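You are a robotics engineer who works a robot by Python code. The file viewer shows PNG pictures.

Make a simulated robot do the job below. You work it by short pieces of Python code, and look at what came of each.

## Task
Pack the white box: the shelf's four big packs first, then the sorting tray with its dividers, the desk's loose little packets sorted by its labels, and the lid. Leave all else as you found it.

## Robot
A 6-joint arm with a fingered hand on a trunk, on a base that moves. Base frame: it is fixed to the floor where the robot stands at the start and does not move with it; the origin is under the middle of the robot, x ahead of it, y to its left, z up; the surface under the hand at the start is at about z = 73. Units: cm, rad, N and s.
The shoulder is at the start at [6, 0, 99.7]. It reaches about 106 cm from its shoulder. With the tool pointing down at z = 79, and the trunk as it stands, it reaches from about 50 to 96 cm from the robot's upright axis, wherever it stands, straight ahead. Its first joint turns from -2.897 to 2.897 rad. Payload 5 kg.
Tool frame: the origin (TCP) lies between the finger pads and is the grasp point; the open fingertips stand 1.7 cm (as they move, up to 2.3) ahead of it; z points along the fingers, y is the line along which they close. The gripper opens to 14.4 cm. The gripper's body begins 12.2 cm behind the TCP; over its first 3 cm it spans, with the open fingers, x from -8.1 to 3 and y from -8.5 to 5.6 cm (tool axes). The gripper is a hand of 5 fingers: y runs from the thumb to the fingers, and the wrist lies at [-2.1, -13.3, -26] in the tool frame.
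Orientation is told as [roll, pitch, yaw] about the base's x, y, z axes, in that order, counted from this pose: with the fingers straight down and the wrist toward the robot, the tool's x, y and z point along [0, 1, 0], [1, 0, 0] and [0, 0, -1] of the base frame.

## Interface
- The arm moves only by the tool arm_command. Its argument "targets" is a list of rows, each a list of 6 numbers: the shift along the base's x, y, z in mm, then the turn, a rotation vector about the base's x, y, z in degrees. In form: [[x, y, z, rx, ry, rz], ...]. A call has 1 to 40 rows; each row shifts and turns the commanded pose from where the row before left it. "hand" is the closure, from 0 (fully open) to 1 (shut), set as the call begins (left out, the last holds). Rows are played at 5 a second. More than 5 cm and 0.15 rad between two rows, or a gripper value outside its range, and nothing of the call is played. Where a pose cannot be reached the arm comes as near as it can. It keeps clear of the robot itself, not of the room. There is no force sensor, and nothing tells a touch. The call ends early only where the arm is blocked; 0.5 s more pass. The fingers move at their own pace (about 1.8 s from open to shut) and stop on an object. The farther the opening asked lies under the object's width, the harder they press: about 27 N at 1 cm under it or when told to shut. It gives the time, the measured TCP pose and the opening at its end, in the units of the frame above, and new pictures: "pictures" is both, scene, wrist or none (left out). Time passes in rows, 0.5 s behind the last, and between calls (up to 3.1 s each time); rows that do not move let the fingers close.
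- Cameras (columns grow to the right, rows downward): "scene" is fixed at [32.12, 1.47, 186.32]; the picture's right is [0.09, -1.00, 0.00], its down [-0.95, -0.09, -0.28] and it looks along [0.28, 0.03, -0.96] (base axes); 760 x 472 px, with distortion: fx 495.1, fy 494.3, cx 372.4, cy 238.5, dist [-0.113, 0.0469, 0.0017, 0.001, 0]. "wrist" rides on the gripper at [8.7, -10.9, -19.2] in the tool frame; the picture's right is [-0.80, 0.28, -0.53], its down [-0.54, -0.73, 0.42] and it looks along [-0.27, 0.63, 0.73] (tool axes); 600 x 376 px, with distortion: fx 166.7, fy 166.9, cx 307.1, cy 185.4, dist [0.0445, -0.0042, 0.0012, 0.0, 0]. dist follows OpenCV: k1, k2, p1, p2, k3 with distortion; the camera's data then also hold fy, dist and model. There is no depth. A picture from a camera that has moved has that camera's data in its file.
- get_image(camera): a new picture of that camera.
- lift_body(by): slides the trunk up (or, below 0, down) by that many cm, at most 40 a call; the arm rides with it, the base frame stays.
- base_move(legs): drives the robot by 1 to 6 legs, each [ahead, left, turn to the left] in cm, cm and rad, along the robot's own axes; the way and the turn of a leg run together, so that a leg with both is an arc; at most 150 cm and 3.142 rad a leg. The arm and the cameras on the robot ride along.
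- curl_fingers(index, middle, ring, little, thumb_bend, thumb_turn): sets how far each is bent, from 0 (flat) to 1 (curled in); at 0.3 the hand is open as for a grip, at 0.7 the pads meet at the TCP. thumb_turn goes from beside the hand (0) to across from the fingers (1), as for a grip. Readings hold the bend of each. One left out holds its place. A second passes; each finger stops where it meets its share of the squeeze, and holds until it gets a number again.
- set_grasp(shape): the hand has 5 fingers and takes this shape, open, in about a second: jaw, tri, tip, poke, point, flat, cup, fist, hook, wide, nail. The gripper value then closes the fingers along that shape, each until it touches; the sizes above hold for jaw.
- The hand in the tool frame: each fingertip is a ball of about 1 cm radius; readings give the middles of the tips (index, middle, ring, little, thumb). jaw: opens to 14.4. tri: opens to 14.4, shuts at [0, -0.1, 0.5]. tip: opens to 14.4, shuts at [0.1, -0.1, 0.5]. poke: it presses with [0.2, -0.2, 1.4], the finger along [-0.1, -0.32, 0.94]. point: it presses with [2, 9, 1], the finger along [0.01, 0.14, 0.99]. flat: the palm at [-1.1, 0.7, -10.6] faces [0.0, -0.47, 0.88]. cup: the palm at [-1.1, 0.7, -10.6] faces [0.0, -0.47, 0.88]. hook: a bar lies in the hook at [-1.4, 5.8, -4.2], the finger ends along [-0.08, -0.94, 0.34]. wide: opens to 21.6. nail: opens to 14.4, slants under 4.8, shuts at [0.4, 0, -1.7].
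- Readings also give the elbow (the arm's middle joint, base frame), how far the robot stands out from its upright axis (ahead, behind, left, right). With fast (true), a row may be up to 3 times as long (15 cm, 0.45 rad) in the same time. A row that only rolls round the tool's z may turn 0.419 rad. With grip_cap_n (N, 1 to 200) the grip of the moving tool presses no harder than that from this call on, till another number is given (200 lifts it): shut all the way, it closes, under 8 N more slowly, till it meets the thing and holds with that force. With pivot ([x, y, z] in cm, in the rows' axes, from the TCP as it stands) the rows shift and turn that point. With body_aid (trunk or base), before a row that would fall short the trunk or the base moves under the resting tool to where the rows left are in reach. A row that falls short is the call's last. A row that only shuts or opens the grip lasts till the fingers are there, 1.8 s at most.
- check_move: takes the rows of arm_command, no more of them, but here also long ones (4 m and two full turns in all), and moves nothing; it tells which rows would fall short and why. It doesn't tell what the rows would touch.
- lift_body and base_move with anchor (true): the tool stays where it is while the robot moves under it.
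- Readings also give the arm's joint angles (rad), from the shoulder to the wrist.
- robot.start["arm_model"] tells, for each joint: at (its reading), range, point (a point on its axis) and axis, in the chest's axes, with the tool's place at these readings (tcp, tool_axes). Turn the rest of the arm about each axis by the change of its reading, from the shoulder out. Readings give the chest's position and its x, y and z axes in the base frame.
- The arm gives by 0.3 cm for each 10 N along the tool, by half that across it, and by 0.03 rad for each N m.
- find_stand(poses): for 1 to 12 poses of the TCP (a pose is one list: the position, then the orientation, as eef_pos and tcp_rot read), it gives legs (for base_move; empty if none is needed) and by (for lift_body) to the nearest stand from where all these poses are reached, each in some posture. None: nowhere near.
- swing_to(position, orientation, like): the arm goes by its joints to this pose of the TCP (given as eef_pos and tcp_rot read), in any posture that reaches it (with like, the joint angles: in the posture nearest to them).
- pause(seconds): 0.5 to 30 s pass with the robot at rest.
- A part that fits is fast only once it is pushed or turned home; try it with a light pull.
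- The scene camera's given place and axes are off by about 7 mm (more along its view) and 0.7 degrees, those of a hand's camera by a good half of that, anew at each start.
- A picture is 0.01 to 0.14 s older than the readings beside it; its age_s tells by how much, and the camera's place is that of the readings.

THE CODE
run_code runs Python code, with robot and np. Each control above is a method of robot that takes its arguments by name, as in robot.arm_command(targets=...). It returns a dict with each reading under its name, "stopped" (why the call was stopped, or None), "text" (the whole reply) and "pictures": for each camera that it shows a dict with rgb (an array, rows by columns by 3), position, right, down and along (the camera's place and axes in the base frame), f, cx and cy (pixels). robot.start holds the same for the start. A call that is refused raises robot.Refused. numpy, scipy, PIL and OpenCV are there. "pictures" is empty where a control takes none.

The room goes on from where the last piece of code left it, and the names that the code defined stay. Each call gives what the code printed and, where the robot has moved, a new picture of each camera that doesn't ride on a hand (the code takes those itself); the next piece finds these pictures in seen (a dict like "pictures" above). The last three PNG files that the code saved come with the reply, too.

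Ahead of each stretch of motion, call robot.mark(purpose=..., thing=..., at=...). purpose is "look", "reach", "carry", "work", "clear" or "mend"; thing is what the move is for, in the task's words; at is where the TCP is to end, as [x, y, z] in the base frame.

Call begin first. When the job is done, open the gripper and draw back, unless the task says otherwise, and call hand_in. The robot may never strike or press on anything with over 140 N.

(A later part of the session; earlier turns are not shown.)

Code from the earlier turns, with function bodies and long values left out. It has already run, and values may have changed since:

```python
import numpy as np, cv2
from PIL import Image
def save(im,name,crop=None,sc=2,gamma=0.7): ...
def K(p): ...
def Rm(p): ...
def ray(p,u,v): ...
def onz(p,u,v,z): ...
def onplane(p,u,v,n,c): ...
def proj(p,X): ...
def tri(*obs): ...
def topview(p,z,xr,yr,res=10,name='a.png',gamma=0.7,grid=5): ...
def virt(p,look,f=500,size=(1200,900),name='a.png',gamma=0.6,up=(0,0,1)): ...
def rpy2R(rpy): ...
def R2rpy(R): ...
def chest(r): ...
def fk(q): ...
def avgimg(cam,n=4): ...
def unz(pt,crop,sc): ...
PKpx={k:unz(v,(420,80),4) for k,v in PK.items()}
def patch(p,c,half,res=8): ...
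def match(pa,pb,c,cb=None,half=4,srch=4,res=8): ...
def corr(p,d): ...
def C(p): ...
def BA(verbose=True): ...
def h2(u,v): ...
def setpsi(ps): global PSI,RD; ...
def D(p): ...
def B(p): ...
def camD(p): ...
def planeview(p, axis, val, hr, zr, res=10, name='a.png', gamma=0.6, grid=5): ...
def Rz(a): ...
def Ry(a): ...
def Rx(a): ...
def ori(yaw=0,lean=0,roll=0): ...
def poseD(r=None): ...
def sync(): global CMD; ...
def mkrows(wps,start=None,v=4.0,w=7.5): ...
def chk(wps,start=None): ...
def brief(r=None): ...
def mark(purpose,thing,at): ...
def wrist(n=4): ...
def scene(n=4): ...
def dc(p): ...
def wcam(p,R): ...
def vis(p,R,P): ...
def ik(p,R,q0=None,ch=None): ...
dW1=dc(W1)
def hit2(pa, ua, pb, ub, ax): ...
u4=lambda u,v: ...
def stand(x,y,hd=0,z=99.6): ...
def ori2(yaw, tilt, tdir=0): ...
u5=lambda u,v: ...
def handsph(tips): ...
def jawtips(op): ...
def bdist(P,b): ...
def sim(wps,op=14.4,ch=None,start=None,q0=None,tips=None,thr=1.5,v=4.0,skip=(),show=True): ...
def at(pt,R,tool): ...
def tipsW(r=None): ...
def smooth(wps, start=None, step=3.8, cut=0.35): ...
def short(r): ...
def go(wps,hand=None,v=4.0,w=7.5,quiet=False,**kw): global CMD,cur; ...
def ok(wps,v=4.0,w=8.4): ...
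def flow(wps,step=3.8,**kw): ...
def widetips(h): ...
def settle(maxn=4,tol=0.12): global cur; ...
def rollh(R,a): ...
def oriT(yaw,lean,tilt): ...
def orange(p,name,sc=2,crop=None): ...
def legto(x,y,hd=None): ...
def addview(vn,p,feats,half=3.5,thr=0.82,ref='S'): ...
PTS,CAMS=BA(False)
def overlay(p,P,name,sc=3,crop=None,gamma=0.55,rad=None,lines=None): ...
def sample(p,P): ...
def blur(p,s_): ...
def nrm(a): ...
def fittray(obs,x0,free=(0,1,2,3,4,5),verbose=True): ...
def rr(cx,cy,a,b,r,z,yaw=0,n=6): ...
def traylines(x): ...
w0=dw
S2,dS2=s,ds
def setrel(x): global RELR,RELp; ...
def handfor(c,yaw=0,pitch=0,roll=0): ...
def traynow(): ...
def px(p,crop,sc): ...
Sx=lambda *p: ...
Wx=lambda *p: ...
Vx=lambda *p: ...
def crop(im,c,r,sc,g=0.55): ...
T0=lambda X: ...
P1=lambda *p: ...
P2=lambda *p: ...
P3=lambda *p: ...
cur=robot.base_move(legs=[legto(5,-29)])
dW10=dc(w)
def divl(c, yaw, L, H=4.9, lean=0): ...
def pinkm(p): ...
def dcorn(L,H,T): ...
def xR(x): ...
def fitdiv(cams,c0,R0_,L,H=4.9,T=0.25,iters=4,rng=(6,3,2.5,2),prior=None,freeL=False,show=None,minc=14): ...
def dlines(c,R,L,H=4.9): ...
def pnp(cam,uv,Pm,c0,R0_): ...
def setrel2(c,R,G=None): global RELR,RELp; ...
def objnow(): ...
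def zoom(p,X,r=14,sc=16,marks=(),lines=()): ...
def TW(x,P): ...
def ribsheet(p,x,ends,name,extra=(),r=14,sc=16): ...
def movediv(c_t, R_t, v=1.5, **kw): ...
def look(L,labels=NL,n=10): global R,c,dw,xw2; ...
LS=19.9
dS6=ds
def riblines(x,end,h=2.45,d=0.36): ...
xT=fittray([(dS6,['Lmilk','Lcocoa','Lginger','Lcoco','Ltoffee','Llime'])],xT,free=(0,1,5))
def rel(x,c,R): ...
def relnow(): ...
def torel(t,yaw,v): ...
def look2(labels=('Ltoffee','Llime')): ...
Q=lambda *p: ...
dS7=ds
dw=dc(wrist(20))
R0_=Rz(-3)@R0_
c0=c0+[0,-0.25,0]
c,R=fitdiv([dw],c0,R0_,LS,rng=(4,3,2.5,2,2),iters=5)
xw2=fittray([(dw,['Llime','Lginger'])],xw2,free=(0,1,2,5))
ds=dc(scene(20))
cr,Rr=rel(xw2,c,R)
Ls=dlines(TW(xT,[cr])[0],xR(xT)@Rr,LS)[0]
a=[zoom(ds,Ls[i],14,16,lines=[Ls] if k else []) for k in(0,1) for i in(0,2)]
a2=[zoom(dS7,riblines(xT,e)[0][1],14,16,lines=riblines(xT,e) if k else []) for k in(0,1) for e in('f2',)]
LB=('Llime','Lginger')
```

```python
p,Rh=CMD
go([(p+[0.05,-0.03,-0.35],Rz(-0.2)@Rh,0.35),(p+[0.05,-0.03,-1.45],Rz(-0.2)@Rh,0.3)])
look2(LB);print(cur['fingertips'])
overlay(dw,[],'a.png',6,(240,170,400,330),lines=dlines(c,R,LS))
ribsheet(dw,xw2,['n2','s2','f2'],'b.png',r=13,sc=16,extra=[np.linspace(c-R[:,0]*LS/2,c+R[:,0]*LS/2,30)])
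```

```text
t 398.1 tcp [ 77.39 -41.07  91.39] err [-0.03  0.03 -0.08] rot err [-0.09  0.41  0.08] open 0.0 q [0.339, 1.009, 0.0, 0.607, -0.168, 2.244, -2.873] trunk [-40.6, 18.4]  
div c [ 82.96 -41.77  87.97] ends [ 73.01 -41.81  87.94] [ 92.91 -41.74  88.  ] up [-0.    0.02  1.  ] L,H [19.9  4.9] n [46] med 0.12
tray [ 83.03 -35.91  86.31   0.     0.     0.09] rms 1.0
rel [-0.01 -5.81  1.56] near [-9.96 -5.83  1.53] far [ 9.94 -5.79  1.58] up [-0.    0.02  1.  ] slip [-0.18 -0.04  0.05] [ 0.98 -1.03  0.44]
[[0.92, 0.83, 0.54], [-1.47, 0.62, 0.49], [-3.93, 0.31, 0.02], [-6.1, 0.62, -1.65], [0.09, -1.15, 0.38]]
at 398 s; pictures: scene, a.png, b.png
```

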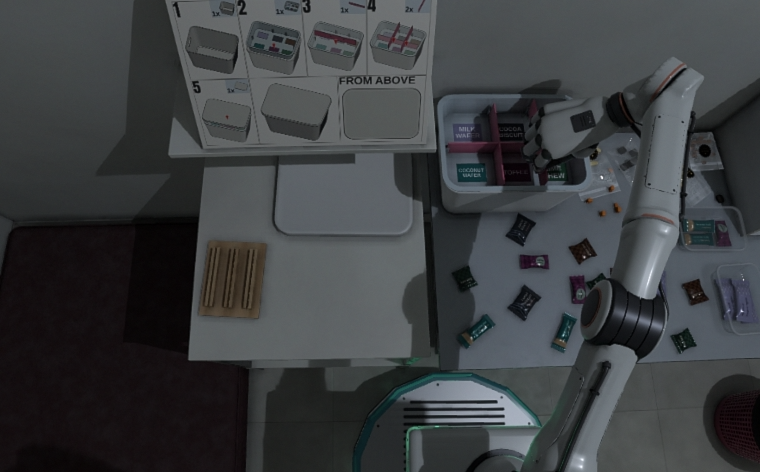

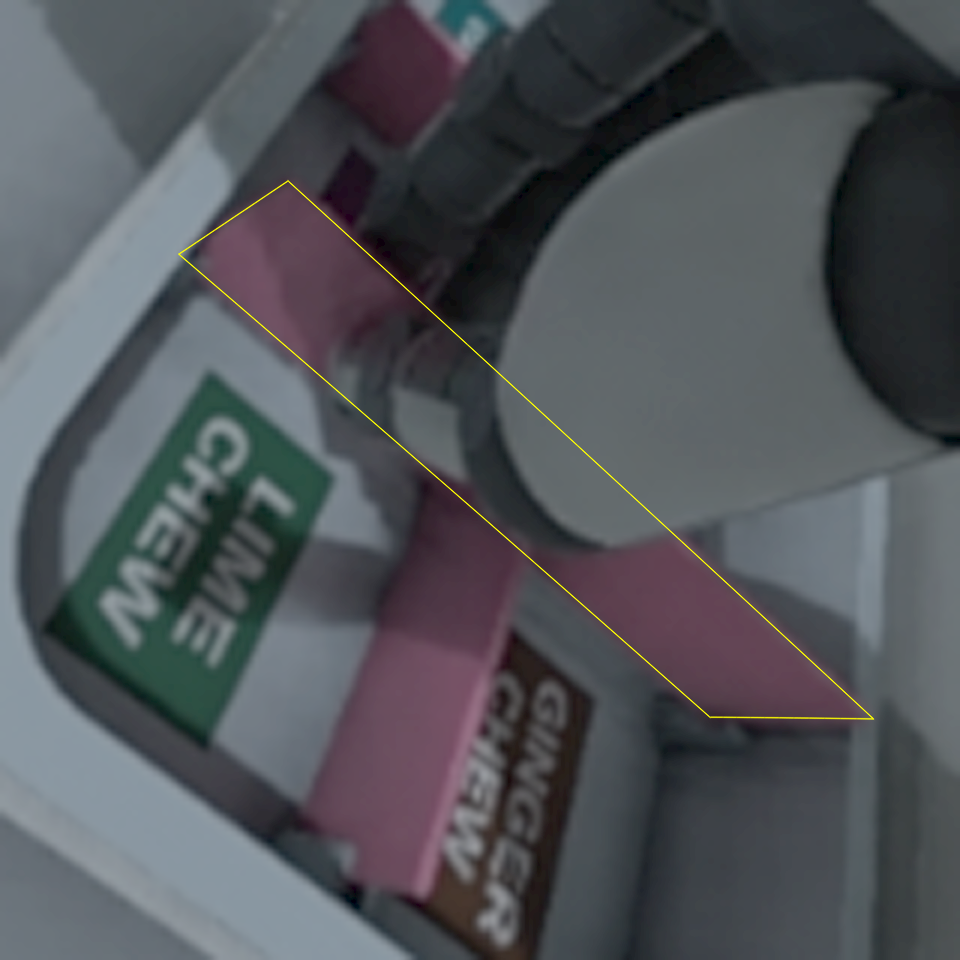

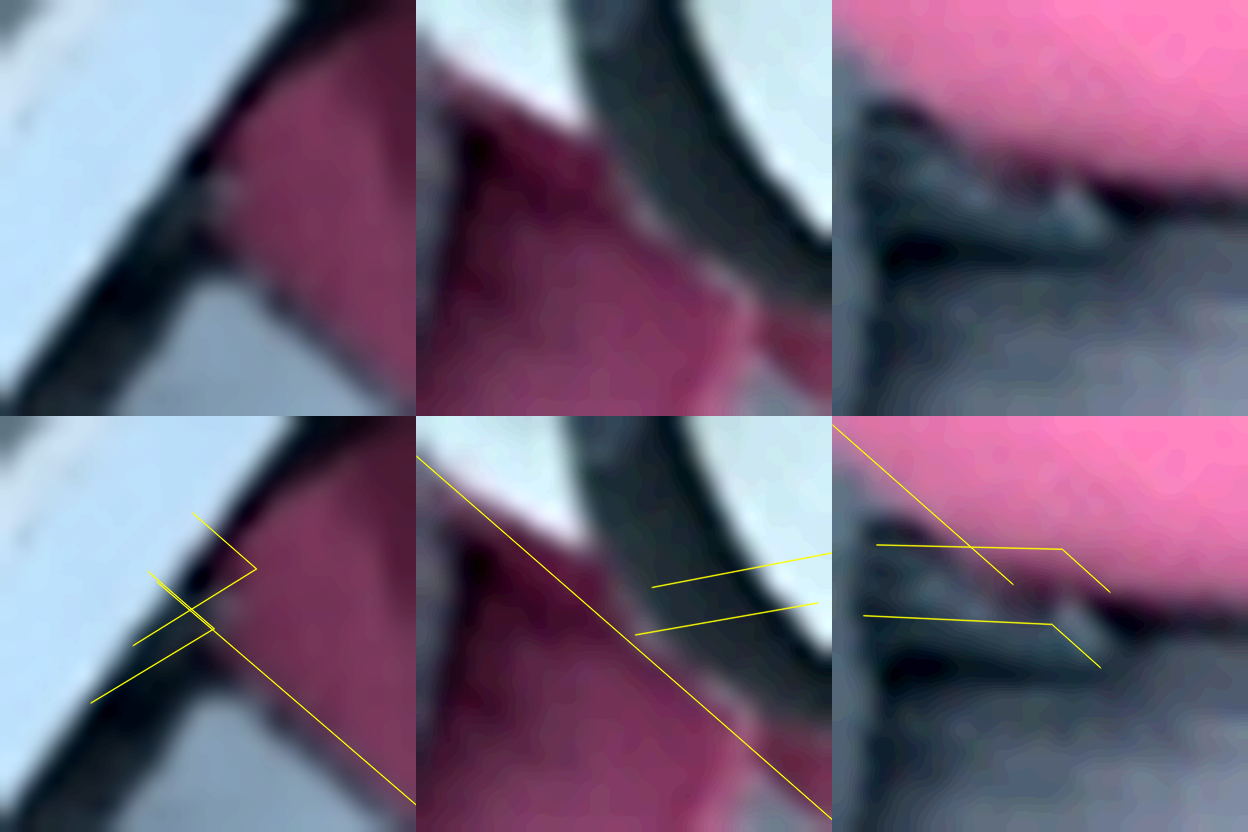

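```python
p,Rh=CMD
go([(p+[0,0,-1.75],Rh,0.45)])
dw=dc(wrist(8));overlay(dw,[],'b.png',6,(240,170,400,330),lines=dlines(*objnow(),LS))
Sm=dict(dS7);Sm['rgb']=np.mean([dS7['rgb'],dS6['rgb'],dS2['rgb']],0).round().astype(np.uint8)
topview(Sm,73.6,(34,74),(-88,-18),20,'a.png',0.6,grid=5)
print(PKpx)
```

```text
t 399.2 tcp [ 77.54 -41.01  89.79] err [0.12 0.09 0.07] rot err [-0.06  0.24  0.01] open 0.0 q [0.339, 1.004, 0.0, 0.658, -0.136, 2.185, -2.862] trunk [-40.6, 18.4]  
{'lime1': (464.625, 278.125), 'cocoa1': (520.625, 229.125), 'toffee1': (533.875, 261.375), 'cocoa2': (524.125, 302.125), 'coco1': (476.375, 330.875), 'coco2': (563.875, 331.625), 'ginger1': (582.625, 250.875), 'toffee2': (578.375, 289.125), 'lime2': (599.375, 285.125), 'ginger2': (620.625, 278.625), 'milk1': (657.875, 290.375), 'cocoa3': (636.375, 317.625), 'cocoa4': (608.875, 332.875), 'ginger3': (694.875, 291.625), 'lime3': (683.375, 340.375)}
at 399 s; pictures: scene, b.png, a.png
```

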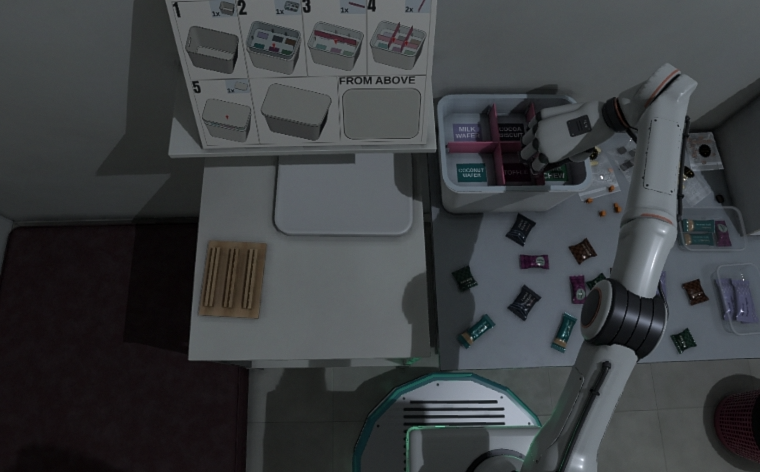

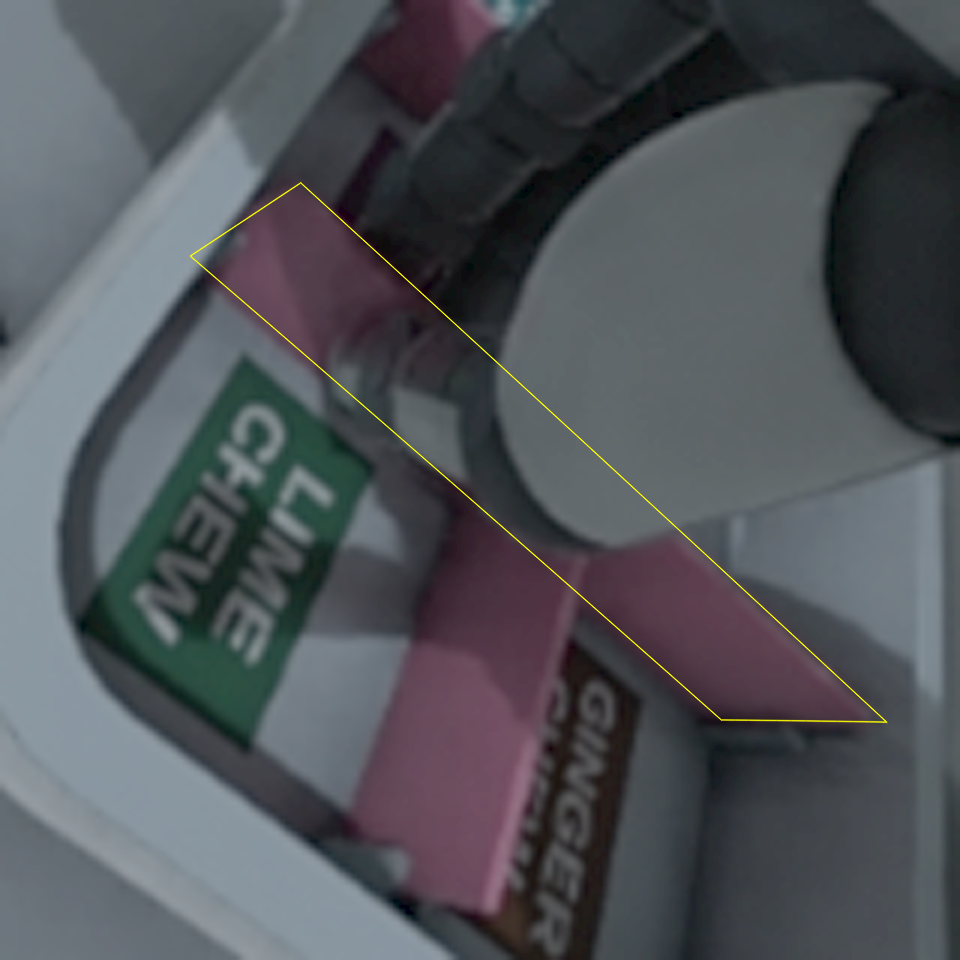

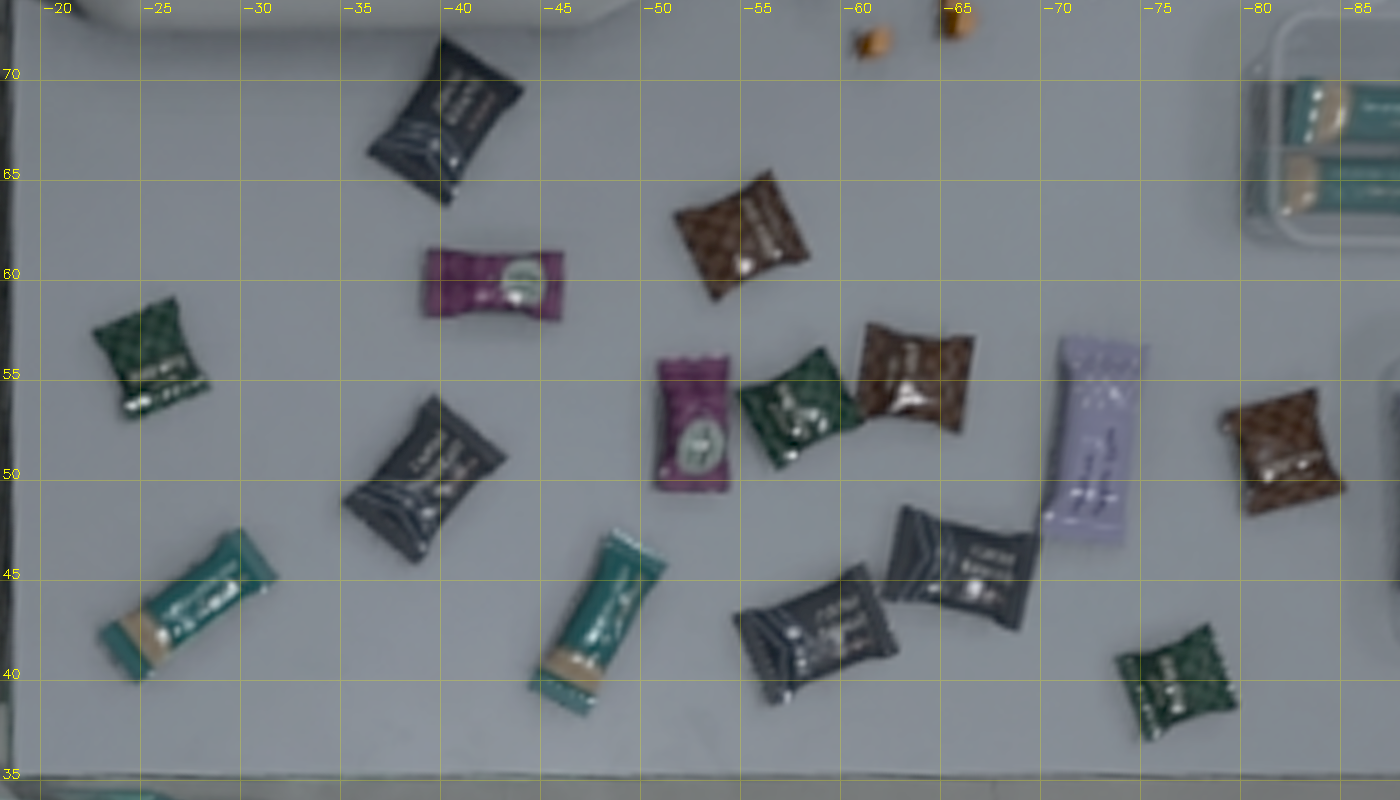

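```python
CN=dict(lime1=[(93,330),(174,295),(211,386),(127,421)],cocoa1=[(366,152),(443,38),(524,90),(447,206)],toffee1=[(424,248),(565,252),(562,321),(423,318)],
ginger1=[(673,213),(770,169),(811,258),(715,302)],cocoa2=[(342,502),(434,396),(508,457),(417,564)],coco1=[(99,628),(240,528),(278,577),(137,683)],coco2=[(529,687),(613,529),(667,565),(584,716)],
toffee2=[(657,358),(731,356),(730,492),(655,491)],lime2=[(736,393),(822,346),(866,422),(779,469)],ginger2=[(868,322),(976,336),(962,434),(857,418)],milk1=[(1060,335),(1149,345),(1124,547),(1039,538)],
cocoa3=[(905,504),(1040,533),(1019,632),(884,598)],cocoa4=[(733,615),(863,562),(900,650),(772,706)],ginger3=[(1221,413),(1317,388),(1346,490),(1247,516)],lime3=[(1115,657),(1210,623),(1240,706),(1147,741)])
PK={}
for k,v in CN.items():
    P=np.array([[74-r/20,-18-c_/20] for c_,r in v]);a=(P[1]-P[0]+P[2]-P[3])/2;b=(P[3]-P[0]+P[2]-P[1])/2
    if np.linalg.norm(b)>np.linalg.norm(a): a,b=b,a
    ang=np.degrees(np.arctan2(a[1],a[0]));gy_=(ang+90+90)%180-90
    PK[k]=dict(c=P.mean(0),L=np.linalg.norm(a),W=np.linalg.norm(b),yaw=gy_,P=P);print(k,P.mean(0).round(1),'L %.1f W %.1f pinch yaw %.0f'%(PK[k]['L'],PK[k]['W'],gy_))
cams={n:globals()[n] for n in globals() if isinstance(globals()[n],dict) and 'rgb' in globals()[n] and n[0] in 'dw' and len(n)>1 and n[1] in 'W0'}
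for n,p in cams.items(): print(n,np.round(p['position'],1))
```

```text
lime1 [ 56.1 -25.6] L 4.9 W 4.5 pinch yaw -69
cocoa1 [ 67.9 -40.2] L 6.9 W 4.8 pinch yaw 56
toffee1 [ 59.8 -42.7] L 7.0 W 3.5 pinch yaw -1
ginger1 [ 62.2 -55.1] L 5.3 W 4.9 pinch yaw 25
cocoa2 [ 50.  -39.3] L 7.0 W 4.8 pinch yaw 49
coco1 [ 43.8 -27.4] L 8.7 W 3.2 pinch yaw 36
coco2 [ 42.8 -47.9] L 8.8 W 3.2 pinch yaw 62
toffee2 [ 52.8 -52.7] L 6.7 W 3.7 pinch yaw 89
lime2 [ 53.6 -58. ] L 4.9 W 4.4 pinch yaw 29
ginger2 [ 55.1 -63.8] L 5.4 W 4.9 pinch yaw -8
milk1 [ 51.9 -72.6] L 10.2 W 4.4 pinch yaw 84
cocoa3 [ 45.7 -66.1] L 6.9 W 4.9 pinch yaw -13
cocoa4 [ 42.3 -58.8] L 7.0 W 4.9 pinch yaw 23
ginger3 [ 51.4 -82.1] L 5.3 W 5.0 pinch yaw -75
lime3 [ 39.9 -76.9] L 5.0 W 4.5 pinch yaw 20
dW1 [ 27.2 -81.  114.2]
dW0 [ 29.6 -23.  114.4]
dW2 [  36.2 -104.8  118.6]
dW3 [  54.9 -100.   120.2]
dW4 [  58.5 -100.3  118.7]
dW4b [  58.5 -100.3  117.8]
dW5 [  50.1 -100.4  117.4]
dW6 [ 60.2 -99.6 122.6]
dW7 [ 57.5 -99.8 125.2]
dWx [40.4 11.3 94. ]
dW8 [ 42.1  10.2 114.1]
w0 [40.8 10.8 94.3]
dW10 [ 49.7  -5.6 117.8]
dW11 [ 48.5  24.2 101.2]
dW12 [48.5 23.  97.1]
dW13 [ 48.5  23.3 105. ]
dW14 [ 70.2 -27.  114.8]
at 399 s; pictures: none, as the robot has not moved
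```

```python
def patch(p,c,z,r=4.5,res=16): return topview(p,z,(c[0]-r,c[0]+r),(c[1]-r,c[1]+r),res,None,0.6,grid=0)
rows=[]
for k in ['lime1','cocoa2','toffee1','coco1','cocoa1']:
    v=virt(w0,(*PK[k]['c'],73.5),1500,(300,220),None);rows.append((255*(v['rgb']/255.)**0.5).astype(np.uint8))
r2=[]
for k in ['lime1','cocoa2','toffee1','coco1','cocoa1']:
    v=virt(dW10,(*PK[k]['c'],73.5),1500,(300,220),None);r2.append((255*(v['rgb']/255.)**0.5).astype(np.uint8))
r3=[]
for k in ['lime3','cocoa4','toffee2','milk1','ginger3']:
    v=virt(dW1,(*PK[k]['c'],73.5),1300,(300,220),None);r3.append((255*(v['rgb']/255.)**0.5).astype(np.uint8))
Image.fromarray(np.vstack([np.hstack(rows),np.hstack(r2),np.hstack(r3)])).save('a.png')
print({k:np.round(D(v),2).tolist() for k,v in PTS.items() if k in PK})
```

```text
{'coco1': [43.77, -27.53, 73.54], 'coco2': [43.11, -48.11, 73.37], 'cocoa1': [68.0, -40.36, 73.45], 'cocoa2': [50.08, -39.29, 73.5], 'cocoa3': [45.62, -66.17, 73.44], 'cocoa4': [42.28, -58.81, 73.48], 'ginger1': [62.22, -55.21, 73.39], 'ginger2': [55.03, -63.74, 73.46], 'ginger3': [51.44, -82.25, 73.48], 'lime2': [53.65, -58.16, 73.44], 'lime3': [39.88, -76.97, 73.47], 'milk1': [51.95, -72.72, 73.5], 'toffee1': [59.76, -42.66, 73.65], 'toffee2': [52.88, -52.82, 73.5]}
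at 399 s; pictures: a.png
```

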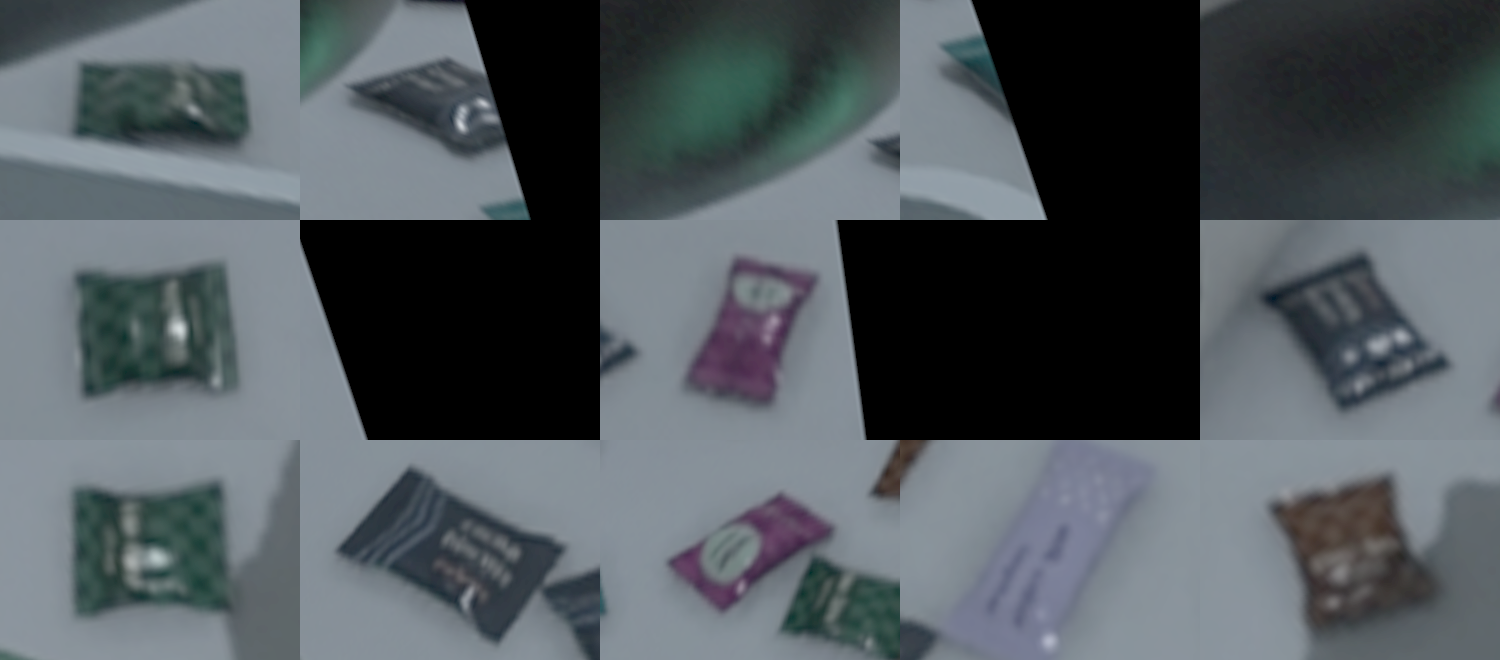

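```python
CP=dict(milk=(87.7,-26.2),cocoa=(87.7,-36.4),ginger=(87.7,-45.2),coco=(77.3,-26.2),toffee=(77.3,-36.4),lime=(77.3,-45.2))
poses=[]
for k,v in PK.items():
    y_=v['yaw'] if k!='ginger3' else 15
    c_=v['c'] if k!='cocoa1' else v['c']+[-7,0]
    poses+=[(k,(np.r_[c_,74.6],ori(y_,0))),(k+'^',(np.r_[c_+[3,0],90],ori(y_*0.6,0)))]
for k,v in CP.items(): poses+=[(k,(np.r_[v,89.8],ori(0,5))),(k+'^',(np.r_[v,95],ori(0,5)))]
poses+=[('drag0',(np.array([72,3,76.]),ori(20,25))),('lidpinch',(np.array([35,3,74.]),ori(0,60))),('lidput',(np.array([72,-35,93.]),ori(0,60)))]
for st in [(-5,-52,0,105),(-3,-48,0,105),(-2,-44,0,105),(-5,-48,0,110),(-4,-48,0,99.6)]:
    ch=stand(*st);bad=[];mx=[]
    for n,(p,R) in poses:
        az=np.arctan2(p[1]-st[1],p[0]-st[0]-6);yw_=np.arctan2(R[1,1],R[0,1])
        q,e,_=ik(p,R,[-az,0.3,0,1.7,0.3*np.sign(yw_-az),0.7,-(yw_-az)],ch)
        if e>0.3 or q[1]<-0.28 or q[3]>2.5 or q[3]<0.4 or abs(q[5])<0.22 or abs(q[4])>2.6 or abs(q[6])>2.85: bad.append((n,round(e,1),q.round(2).tolist()))
    print(st);[print('   ',b) for b in bad]
```

```text
(-5, -52, 0, 105)
    ('toffee1', 0.0, [-0.16, 0.53, 0.0, 2.06, -2.27, 0.17, 2.34])
    ('coco1', 0.0, [-0.42, 0.37, 0.0, 2.36, 2.55, 0.29, -2.87])
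    ('ginger2', 0.0, [0.29, 0.47, 0.0, 2.18, -0.51, -0.2, 0.48])
    ('milk^', 0.0, [-0.32, 1.16, 0.0, 0.4, -0.55, 1.04, 0.14])
(-3, -48, 0, 105)
    ('toffee1', 0.0, [-0.08, 0.49, 0.0, 2.14, 0.5, -0.17, -0.32])
    ('coco1', 0.0, [-0.34, 0.31, 0.0, 2.46, 2.44, 0.36, -2.88])
    ('cocoa3', 0.0, [0.53, 0.33, 0.0, 2.44, 2.41, 0.35, -2.85])
(-2, -44, 0, 105)
    ('toffee1', 0.0, [0.01, 0.47, 0.0, 2.18, 0.1, -0.17, 0.0])
    ('coco1', 0.0, [-0.23, 0.28, 0.0, 2.52, 2.28, 0.41, -2.85])
    ('milk1', 0.0, [0.72, 0.91, 0.0, 1.36, 0.07, 1.57, -2.89])
(-5, -48, 0, 110)
    ('toffee1^', 0.0, [-0.07, 0.37, 0.0, 1.97, -0.36, 0.19, 0.32])
    ('coco1^', 0.0, [-0.38, 0.1, 0.0, 2.34, -0.02, 0.06, -0.01])
    ('cocoa4', 0.0, [0.54, 0.5, 0.0, 2.38, 1.68, 0.61, -2.87])
(-4, -48, 0, 99.6)
    ('toffee1', 0.0, [-0.08, 0.38, 0.0, 2.12, -1.55, 0.07, 1.6])
    ('ginger2', 0.0, [0.38, 0.34, 0.0, 2.17, 1.57, 0.17, -1.86])
    ('cocoa3', 0.0, [0.52, 0.18, 0.0, 2.42, 1.96, 0.22, -2.31])
at 399 s; pictures: none, as the robot has not moved
```

```python
poses=[]
for k,v in PK.items():
    y_=v['yaw'] if k!='ginger3' else 15
    c_=v['c'] if k!='cocoa1' else v['c']+[-7,0]
    poses+=[(k,(np.r_[c_,74.6],ori(y_,0))),(k+'^',(np.r_[c_+[2,0],83],ori(y_*0.9,0)))]
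for k,v in CP.items(): poses+=[(k,(np.r_[v,89.8],ori(0,8))),(k+'^',(np.r_[v,94.5],ori(0,8)))]
poses+=[('mid1',(np.array([63,-35,95.]),ori(0,4))),('mid2',(np.array([63,-52,95.]),ori(0,4)))]
def score(st,verbose=False):
    ch=stand(*st);bad=[];sc=0
    for n,(p,R) in poses:
        az=np.arctan2(p[1]-st[1],p[0]-st[0]-6);yw_=np.arctan2(R[1,1],R[0,1])
        q,e,_=ik(p,R,[-az,0.3,0,1.7,0.3*np.sign(yw_-az),0.7,-(yw_-az)],ch)
        pen=max(0,e-0.2)+max(0,-0.25-q[1])*10+max(0,q[3]-2.48)*10+max(0,0.45-q[3])*3+max(0,0.28-q[5])*10+max(0,abs(q[6])-2.85)*10
        if pen>0: bad.append((n,round(e,1),q.round(2).tolist()));sc+=pen
    if verbose: [print('   ',b) for b in bad]
    return sc,len(bad)
res=[]
for x_ in(-4,-1,2):
    for y_ in(-40,-46,-52):
        for z_ in(88,93,97):
            res.append((score((x_,y_,0,z_)),(x_,y_,0,z_)))
res.sort(key=lambda r:r[0][0])
for r in res[:4]: print(r);score(r[1],True)
```

```text
((np.float64(0.7391743016150248), 2), (-1, -46, 0, 88))
    ('coco1^', 0.0, [-0.3, -0.3, 0.0, 2.31, 0.17, 0.61, -0.65])
    ('milk1', 0.0, [0.7, 0.61, 0.0, 1.4, -0.06, 1.85, -2.88])
((np.float64(0.9067601936598013), 1), (-4, -40, 0, 88))
    ('milk1', 0.0, [0.74, 0.81, 0.0, 1.08, -0.17, 2.04, -2.94])
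((np.float64(0.9329572228214874), 1), (-4, -46, 0, 88))
    ('milk^', 0.4, [-0.25, 1.06, 0.0, 0.21, -0.56, 1.31, -0.1])
((np.float64(1.1125557839872908), 3), (-4, -46, 0, 93))
    ('toffee1', 0.0, [-0.03, 0.24, 0.0, 2.1, -0.27, 0.18, 0.22])
    ('ginger2', 0.0, [0.43, 0.22, 0.0, 2.13, 0.74, 0.28, -1.1])
    ('cocoa3', 0.0, [0.57, 0.04, 0.0, 2.36, 0.96, 0.27, -1.35])
at 399 s; pictures: none, as the robot has not moved
```

```python
p,R=CMD
mark('clear','short divider',(64,-35,98))
go([(p+[0,0,0.1],R,0.1)],hand=0.9,quiet=True)
wps=[(p+[0,0,4],R),(p+[-3,0.5,7],R),((64,-35,98),ori(27,0))]
sim(wps,tips=widetips(0.9));flow(wps)
mark('reach','loose packet: ginger chew',(62.2,-55.1,74.6))
cur=robot.base_move(legs=[legto(-2.5,-47)]);print(cur['stopped'],D((*cur['robot x, y, heading'][:2],0)),cur['robot x, y, heading'])
cur=robot.lift_body(by=-10.7)
cur=robot.set_grasp(shape='tip');sync();brief();print(cur['fingertips'],cur['bend'])
s=scene(12);S8=s;dS8=dc(s);dw=dc(wrist(10));W18=dw
overlay(dw,tipsW(),'a.png',2,None,rad=1,lines=[np.c_[np.vstack([v['P'],v['P'][:1]]),[73.6]*5] for v in PK.values() if (np.r_[v['c'],73.6]-dw['position'])@dw['along']>8])
topview(dS8,91.25,(68,97),(-54,-16),30,'b.png',0.8,grid=0)
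```

```text
0 [ 77.42 -41.1   93.72] err 0.0 dq 0.13 min|q6| 2.31 [ 0.34  1.01  0.    0.55 -0.2   2.31 -2.89] {}
1 [ 74.42 -40.6   96.72] err 0.0 dq 0.13 min|q6| 2.25 [ 0.35  0.84  0.    0.78 -0.17  2.25 -2.89] {}
2 [ 64. -35.  98.] err 0.0 dq 0.19 min|q6| 0.96 [ 0.3   0.01  0.    1.92  0.37  0.96 -1.39] {}
t 402.9 tcp [ 63.91 -34.93  98.24] err [-0.09  0.07  0.24] rot err [ 0.26  0.   -0.1 ] open 1.85 q [0.295, 0.016, 0.0, 1.913, 0.368, 0.97, -1.391] trunk [-40.6, 18.4]  
None [ -2.18 -47.05   0.  ] [3.16, -46.99, 0.082]
t 407.4 tcp [ 56.68 -53.3   87.64] err [0. 0. 0.] rot err [0. 0. 0.] open 14.27 q [0.295, 0.016, 0.0, 1.913, 0.367, 0.972, -1.393] trunk [-29.9, 29.1]  
[[-0.01, 7.94, 0.44], [-1.36, -0.58, -6.5], [-3.43, -1.09, -7.29], [-5.19, -1.23, -8.42], [-0.02, -8.16, 0.28]] [0.3, 0.92, 0.93, 0.95, 0.31, 0.97]
at 407 s; pictures: scene, a.png, b.png
```

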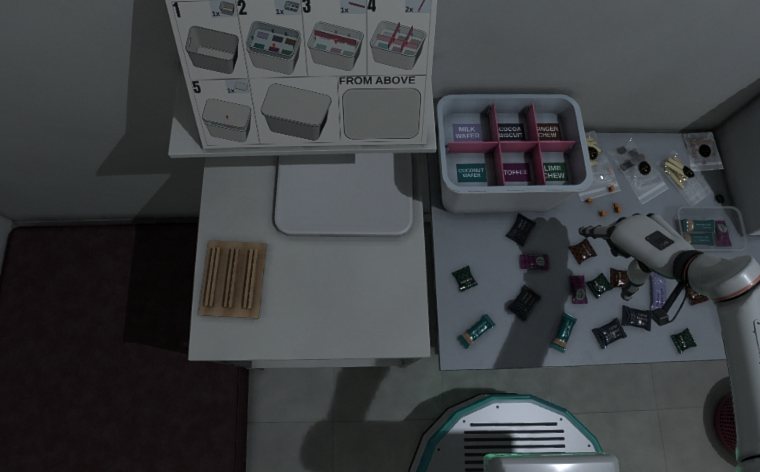

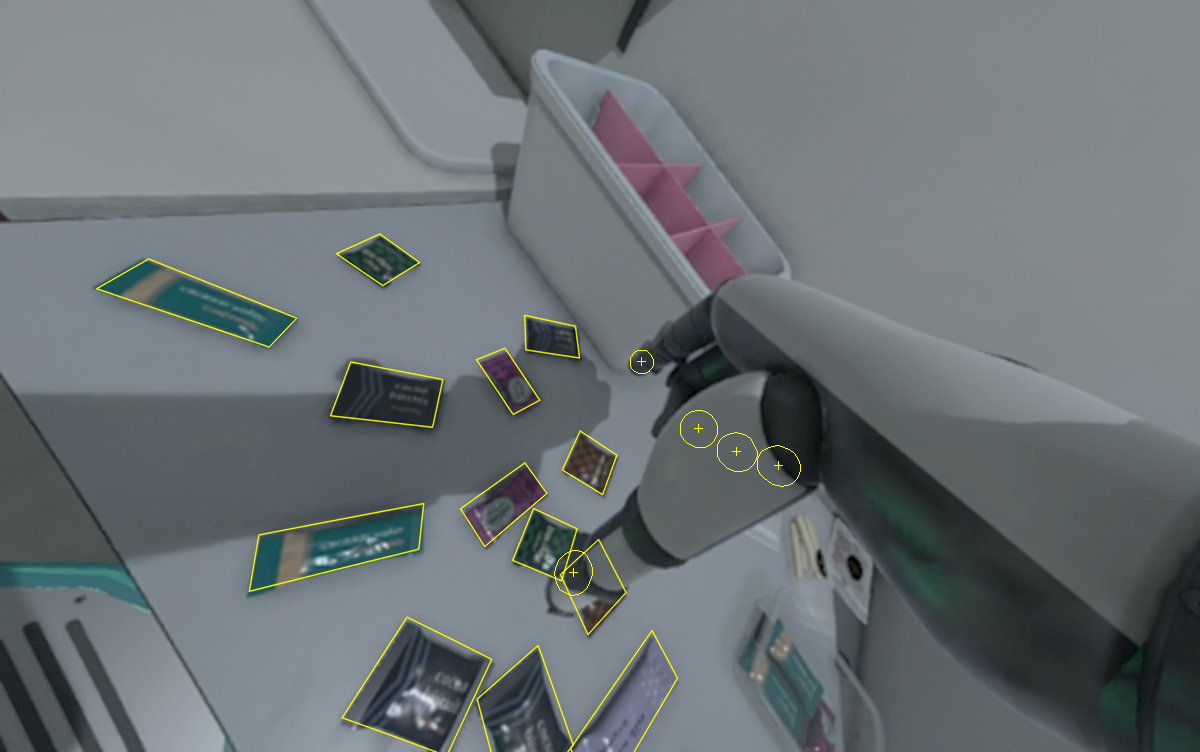

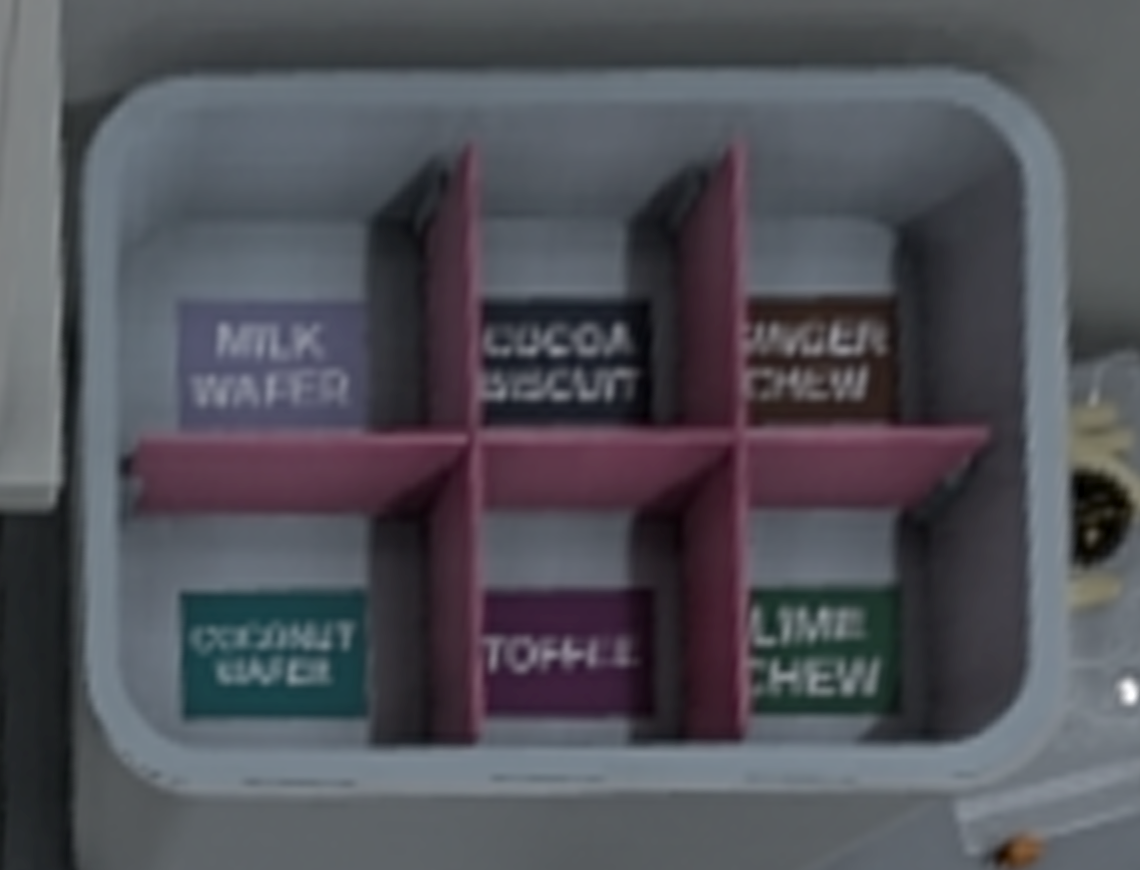

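```python
SB=np.array([0.6,-0.4])
def hop(wd): return float(np.clip(1-wd/14.4,0,1))
k='ginger1';v=PK[k];c_=v['c']+SB;Rk=ori(v['yaw'],0)
mark('reach','loose packet: ginger chew',np.r_[c_,74.5])
flow([(np.r_[c_,79.5],Rk),(np.r_[c_,76.3],Rk)],step=2.6,hand=hop(v['W']+1.2),grip_cap_n=8)
print(cur['fingertips'][0],cur['fingertips'][4],tipsW()[[0,4]])
go([(np.r_[c_,74.7],Rk,0.8)])
print(cur['fingertips'][0],cur['fingertips'][4],tipsW()[[0,4]])
dw=dc(wrist(6));overlay(dw,tipsW()[[0,4]],'a.png',7,(250,170,370,290),rad=1)
```

```text
t 409.1 tcp [ 62.57 -55.47  76.09] err [-0.25  0.04 -0.21] rot err [ 0.11  0.3  -0.07] open 6.22 q [0.29, 0.293, 0.0, 1.866, 0.581, 0.73, -1.491] trunk [-29.9, 29.1]  
[0.11, 3.93, 0.61] [-0.05, -4.45, 0.42] [[ 66.1  -53.74  75.46]
 [ 58.54 -57.36  75.69]]
t 409.9 tcp [ 62.71 -55.6   74.65] err [-0.12 -0.08 -0.05] rot err [ 0.13  0.12 -0.01] open 6.12 q [0.29, 0.312, 0.0, 1.878, 0.627, 0.702, -1.527] trunk [-29.9, 29.1]  
[-0.02, 4.03, 0.55] [-0.02, -4.22, 0.33] [[ 66.38 -53.94  74.1 ]
 [ 58.88 -57.36  74.32]]
at 410 s; pictures: scene, a.png
```

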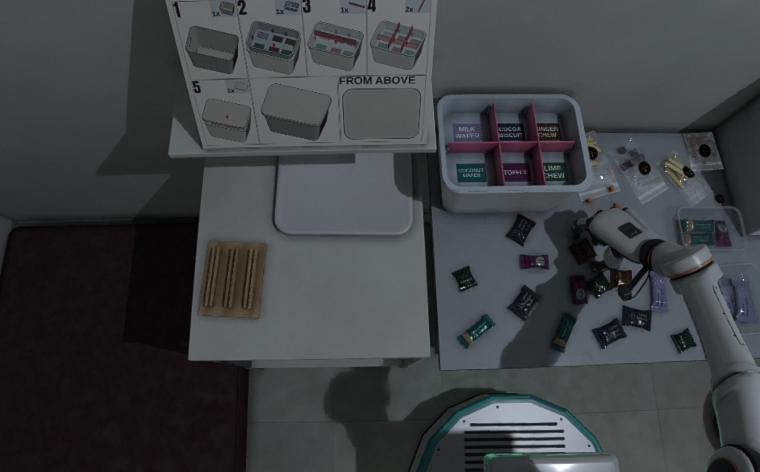

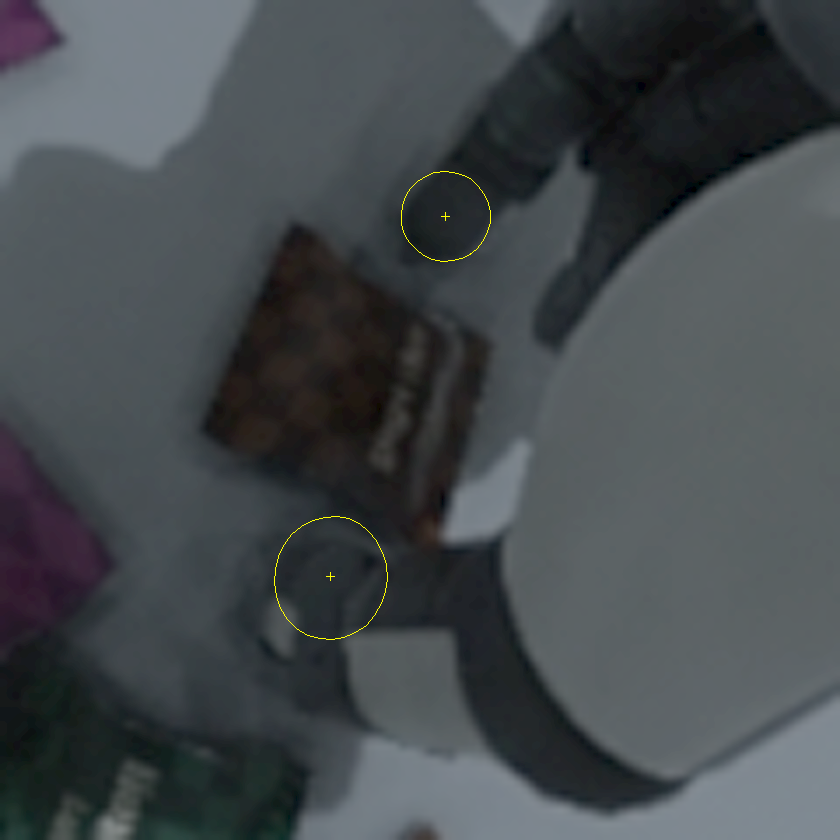

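```python
go([(np.r_[c_,74.35],Rk,0.4)])
print(cur['fingertips'][0],cur['fingertips'][4],tipsW()[[0,4]])
go([(None,None)],hand=1.0,grip_cap_n=8)
print(cur['fingertips'][0],cur['fingertips'][4],tipsW()[[0,4]])
dw=dc(wrist(6));overlay(dw,tipsW()[[0,4]],'a.png',7,(250,170,370,290),rad=1)
```

```text
t 410.3 tcp [ 62.74 -55.6   74.64] err [-0.09 -0.09  0.29] rot err [ 0.13  0.12 -0.01] open 6.12 q [0.29, 0.314, 0.0, 1.876, 0.627, 0.702, -1.527] trunk [-29.9, 29.1]  
[-0.02, 4.03, 0.55] [0.0, -4.27, 0.38] [[ 66.41 -53.95  74.09]
 [ 58.85 -57.37  74.26]]
t 411.0 tcp [ 62.75 -55.59  74.68] err [-0.07 -0.08  0.33] rot err [ 0.09  0.23 -0.01] open 5.43 q [0.288, 0.316, 0.0, 1.873, 0.621, 0.703, -1.522] trunk [-29.9, 29.1]  
[0.03, 3.86, 0.68] [-0.01, -3.92, 0.5] [[ 66.25 -53.96  73.99]
 [ 59.19 -57.22  74.19]]
at 411 s; pictures: scene, a.png
```

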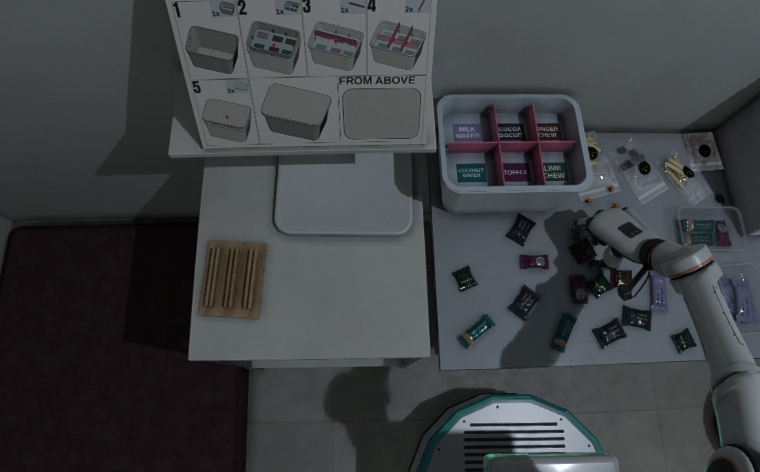

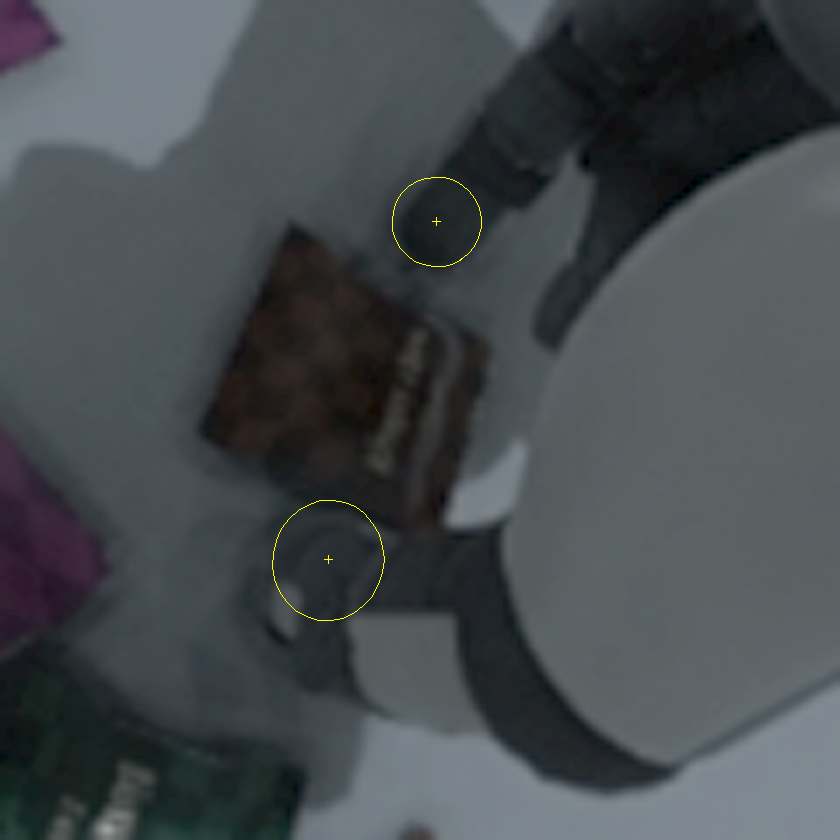

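```python
go([(np.r_[c_,74.8],Rk,0.5),(np.r_[c_,74.8],Rk)],hand=1.0,grip_cap_n=8)
print(cur['fingertips'][0],cur['fingertips'][4],tipsW()[[0,4]])
settle(2)
dw=dc(wrist(6));overlay(dw,tipsW()[[0,4]],'a.png',7,(250,170,370,290),rad=1)
```

```text
t 411.9 tcp [ 62.54 -55.65  74.75] err [-0.28 -0.14 -0.05] rot err [ 0.09  0.23 -0.01] open 3.48 q [0.29, 0.311, 0.0, 1.878, 0.623, 0.703, -1.524] trunk [-29.9, 29.1]  
[-0.02, 2.76, 0.52] [0.01, -2.64, 0.47] [[ 65.06 -54.52  74.22]
 [ 60.13 -56.73  74.29]]
open 0.32 [[0.15, 1.21, 0.67], [-1.23, -0.6, -6.64], [-3.47, -0.99, -7.89], [-5.17, -1.16, -8.77], [0.03, -1.44, 0.33]]
at 413 s; pictures: scene, a.png
```

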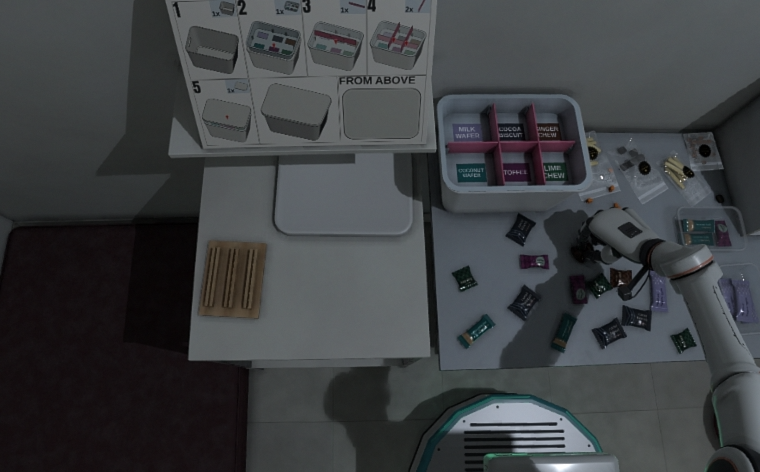

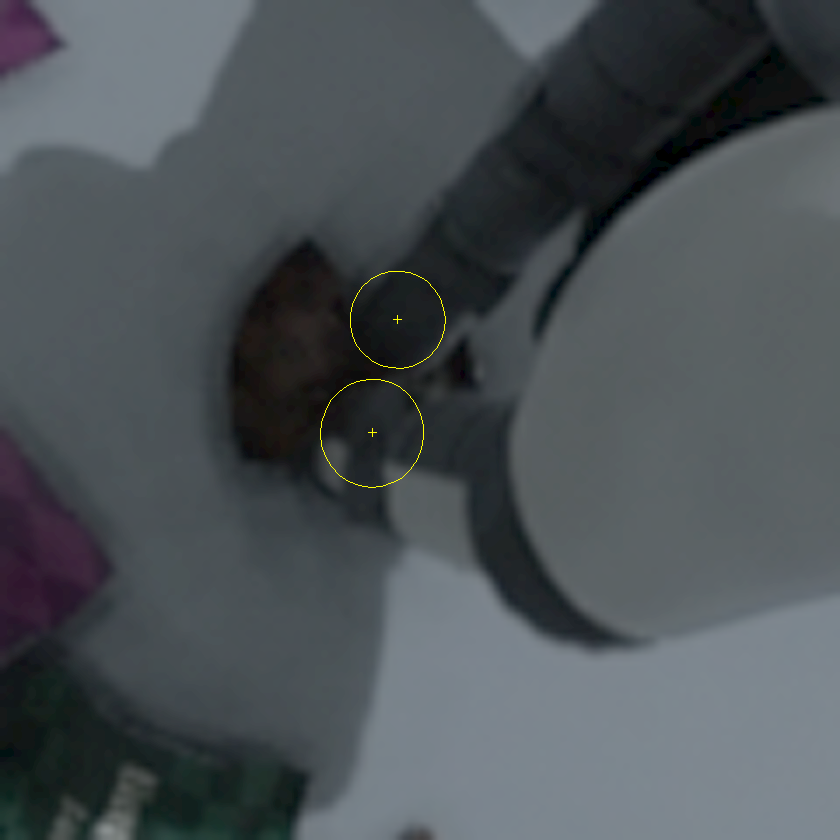

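```python
mark('carry','loose packet: ginger chew',(88.3,-45.6,89.5))
go([(np.r_[c_,76.5],Rk,0.9),(np.r_[c_+[-0.5,0],81],Rk,2.3)])
print(cur['fingertips'][0],cur['fingertips'][4])
dw=dc(wrist(6));overlay(dw,tipsW()[[0,4]],'a.png',7,(250,170,370,290),rad=1,gamma=0.45)
```

```text
t 414.5 tcp [ 62.21 -55.61  80.8 ] err [-0.11 -0.1  -0.2 ] rot err [ 0.    0.13 -0.01] open 0.01 q [0.293, 0.227, 0.0, 1.827, 0.469, 0.822, -1.41] trunk [-29.9, 29.1]  
[0.24, 0.79, 0.77] [0.44, -1.29, 0.59]
at 414 s; pictures: scene, a.png
```

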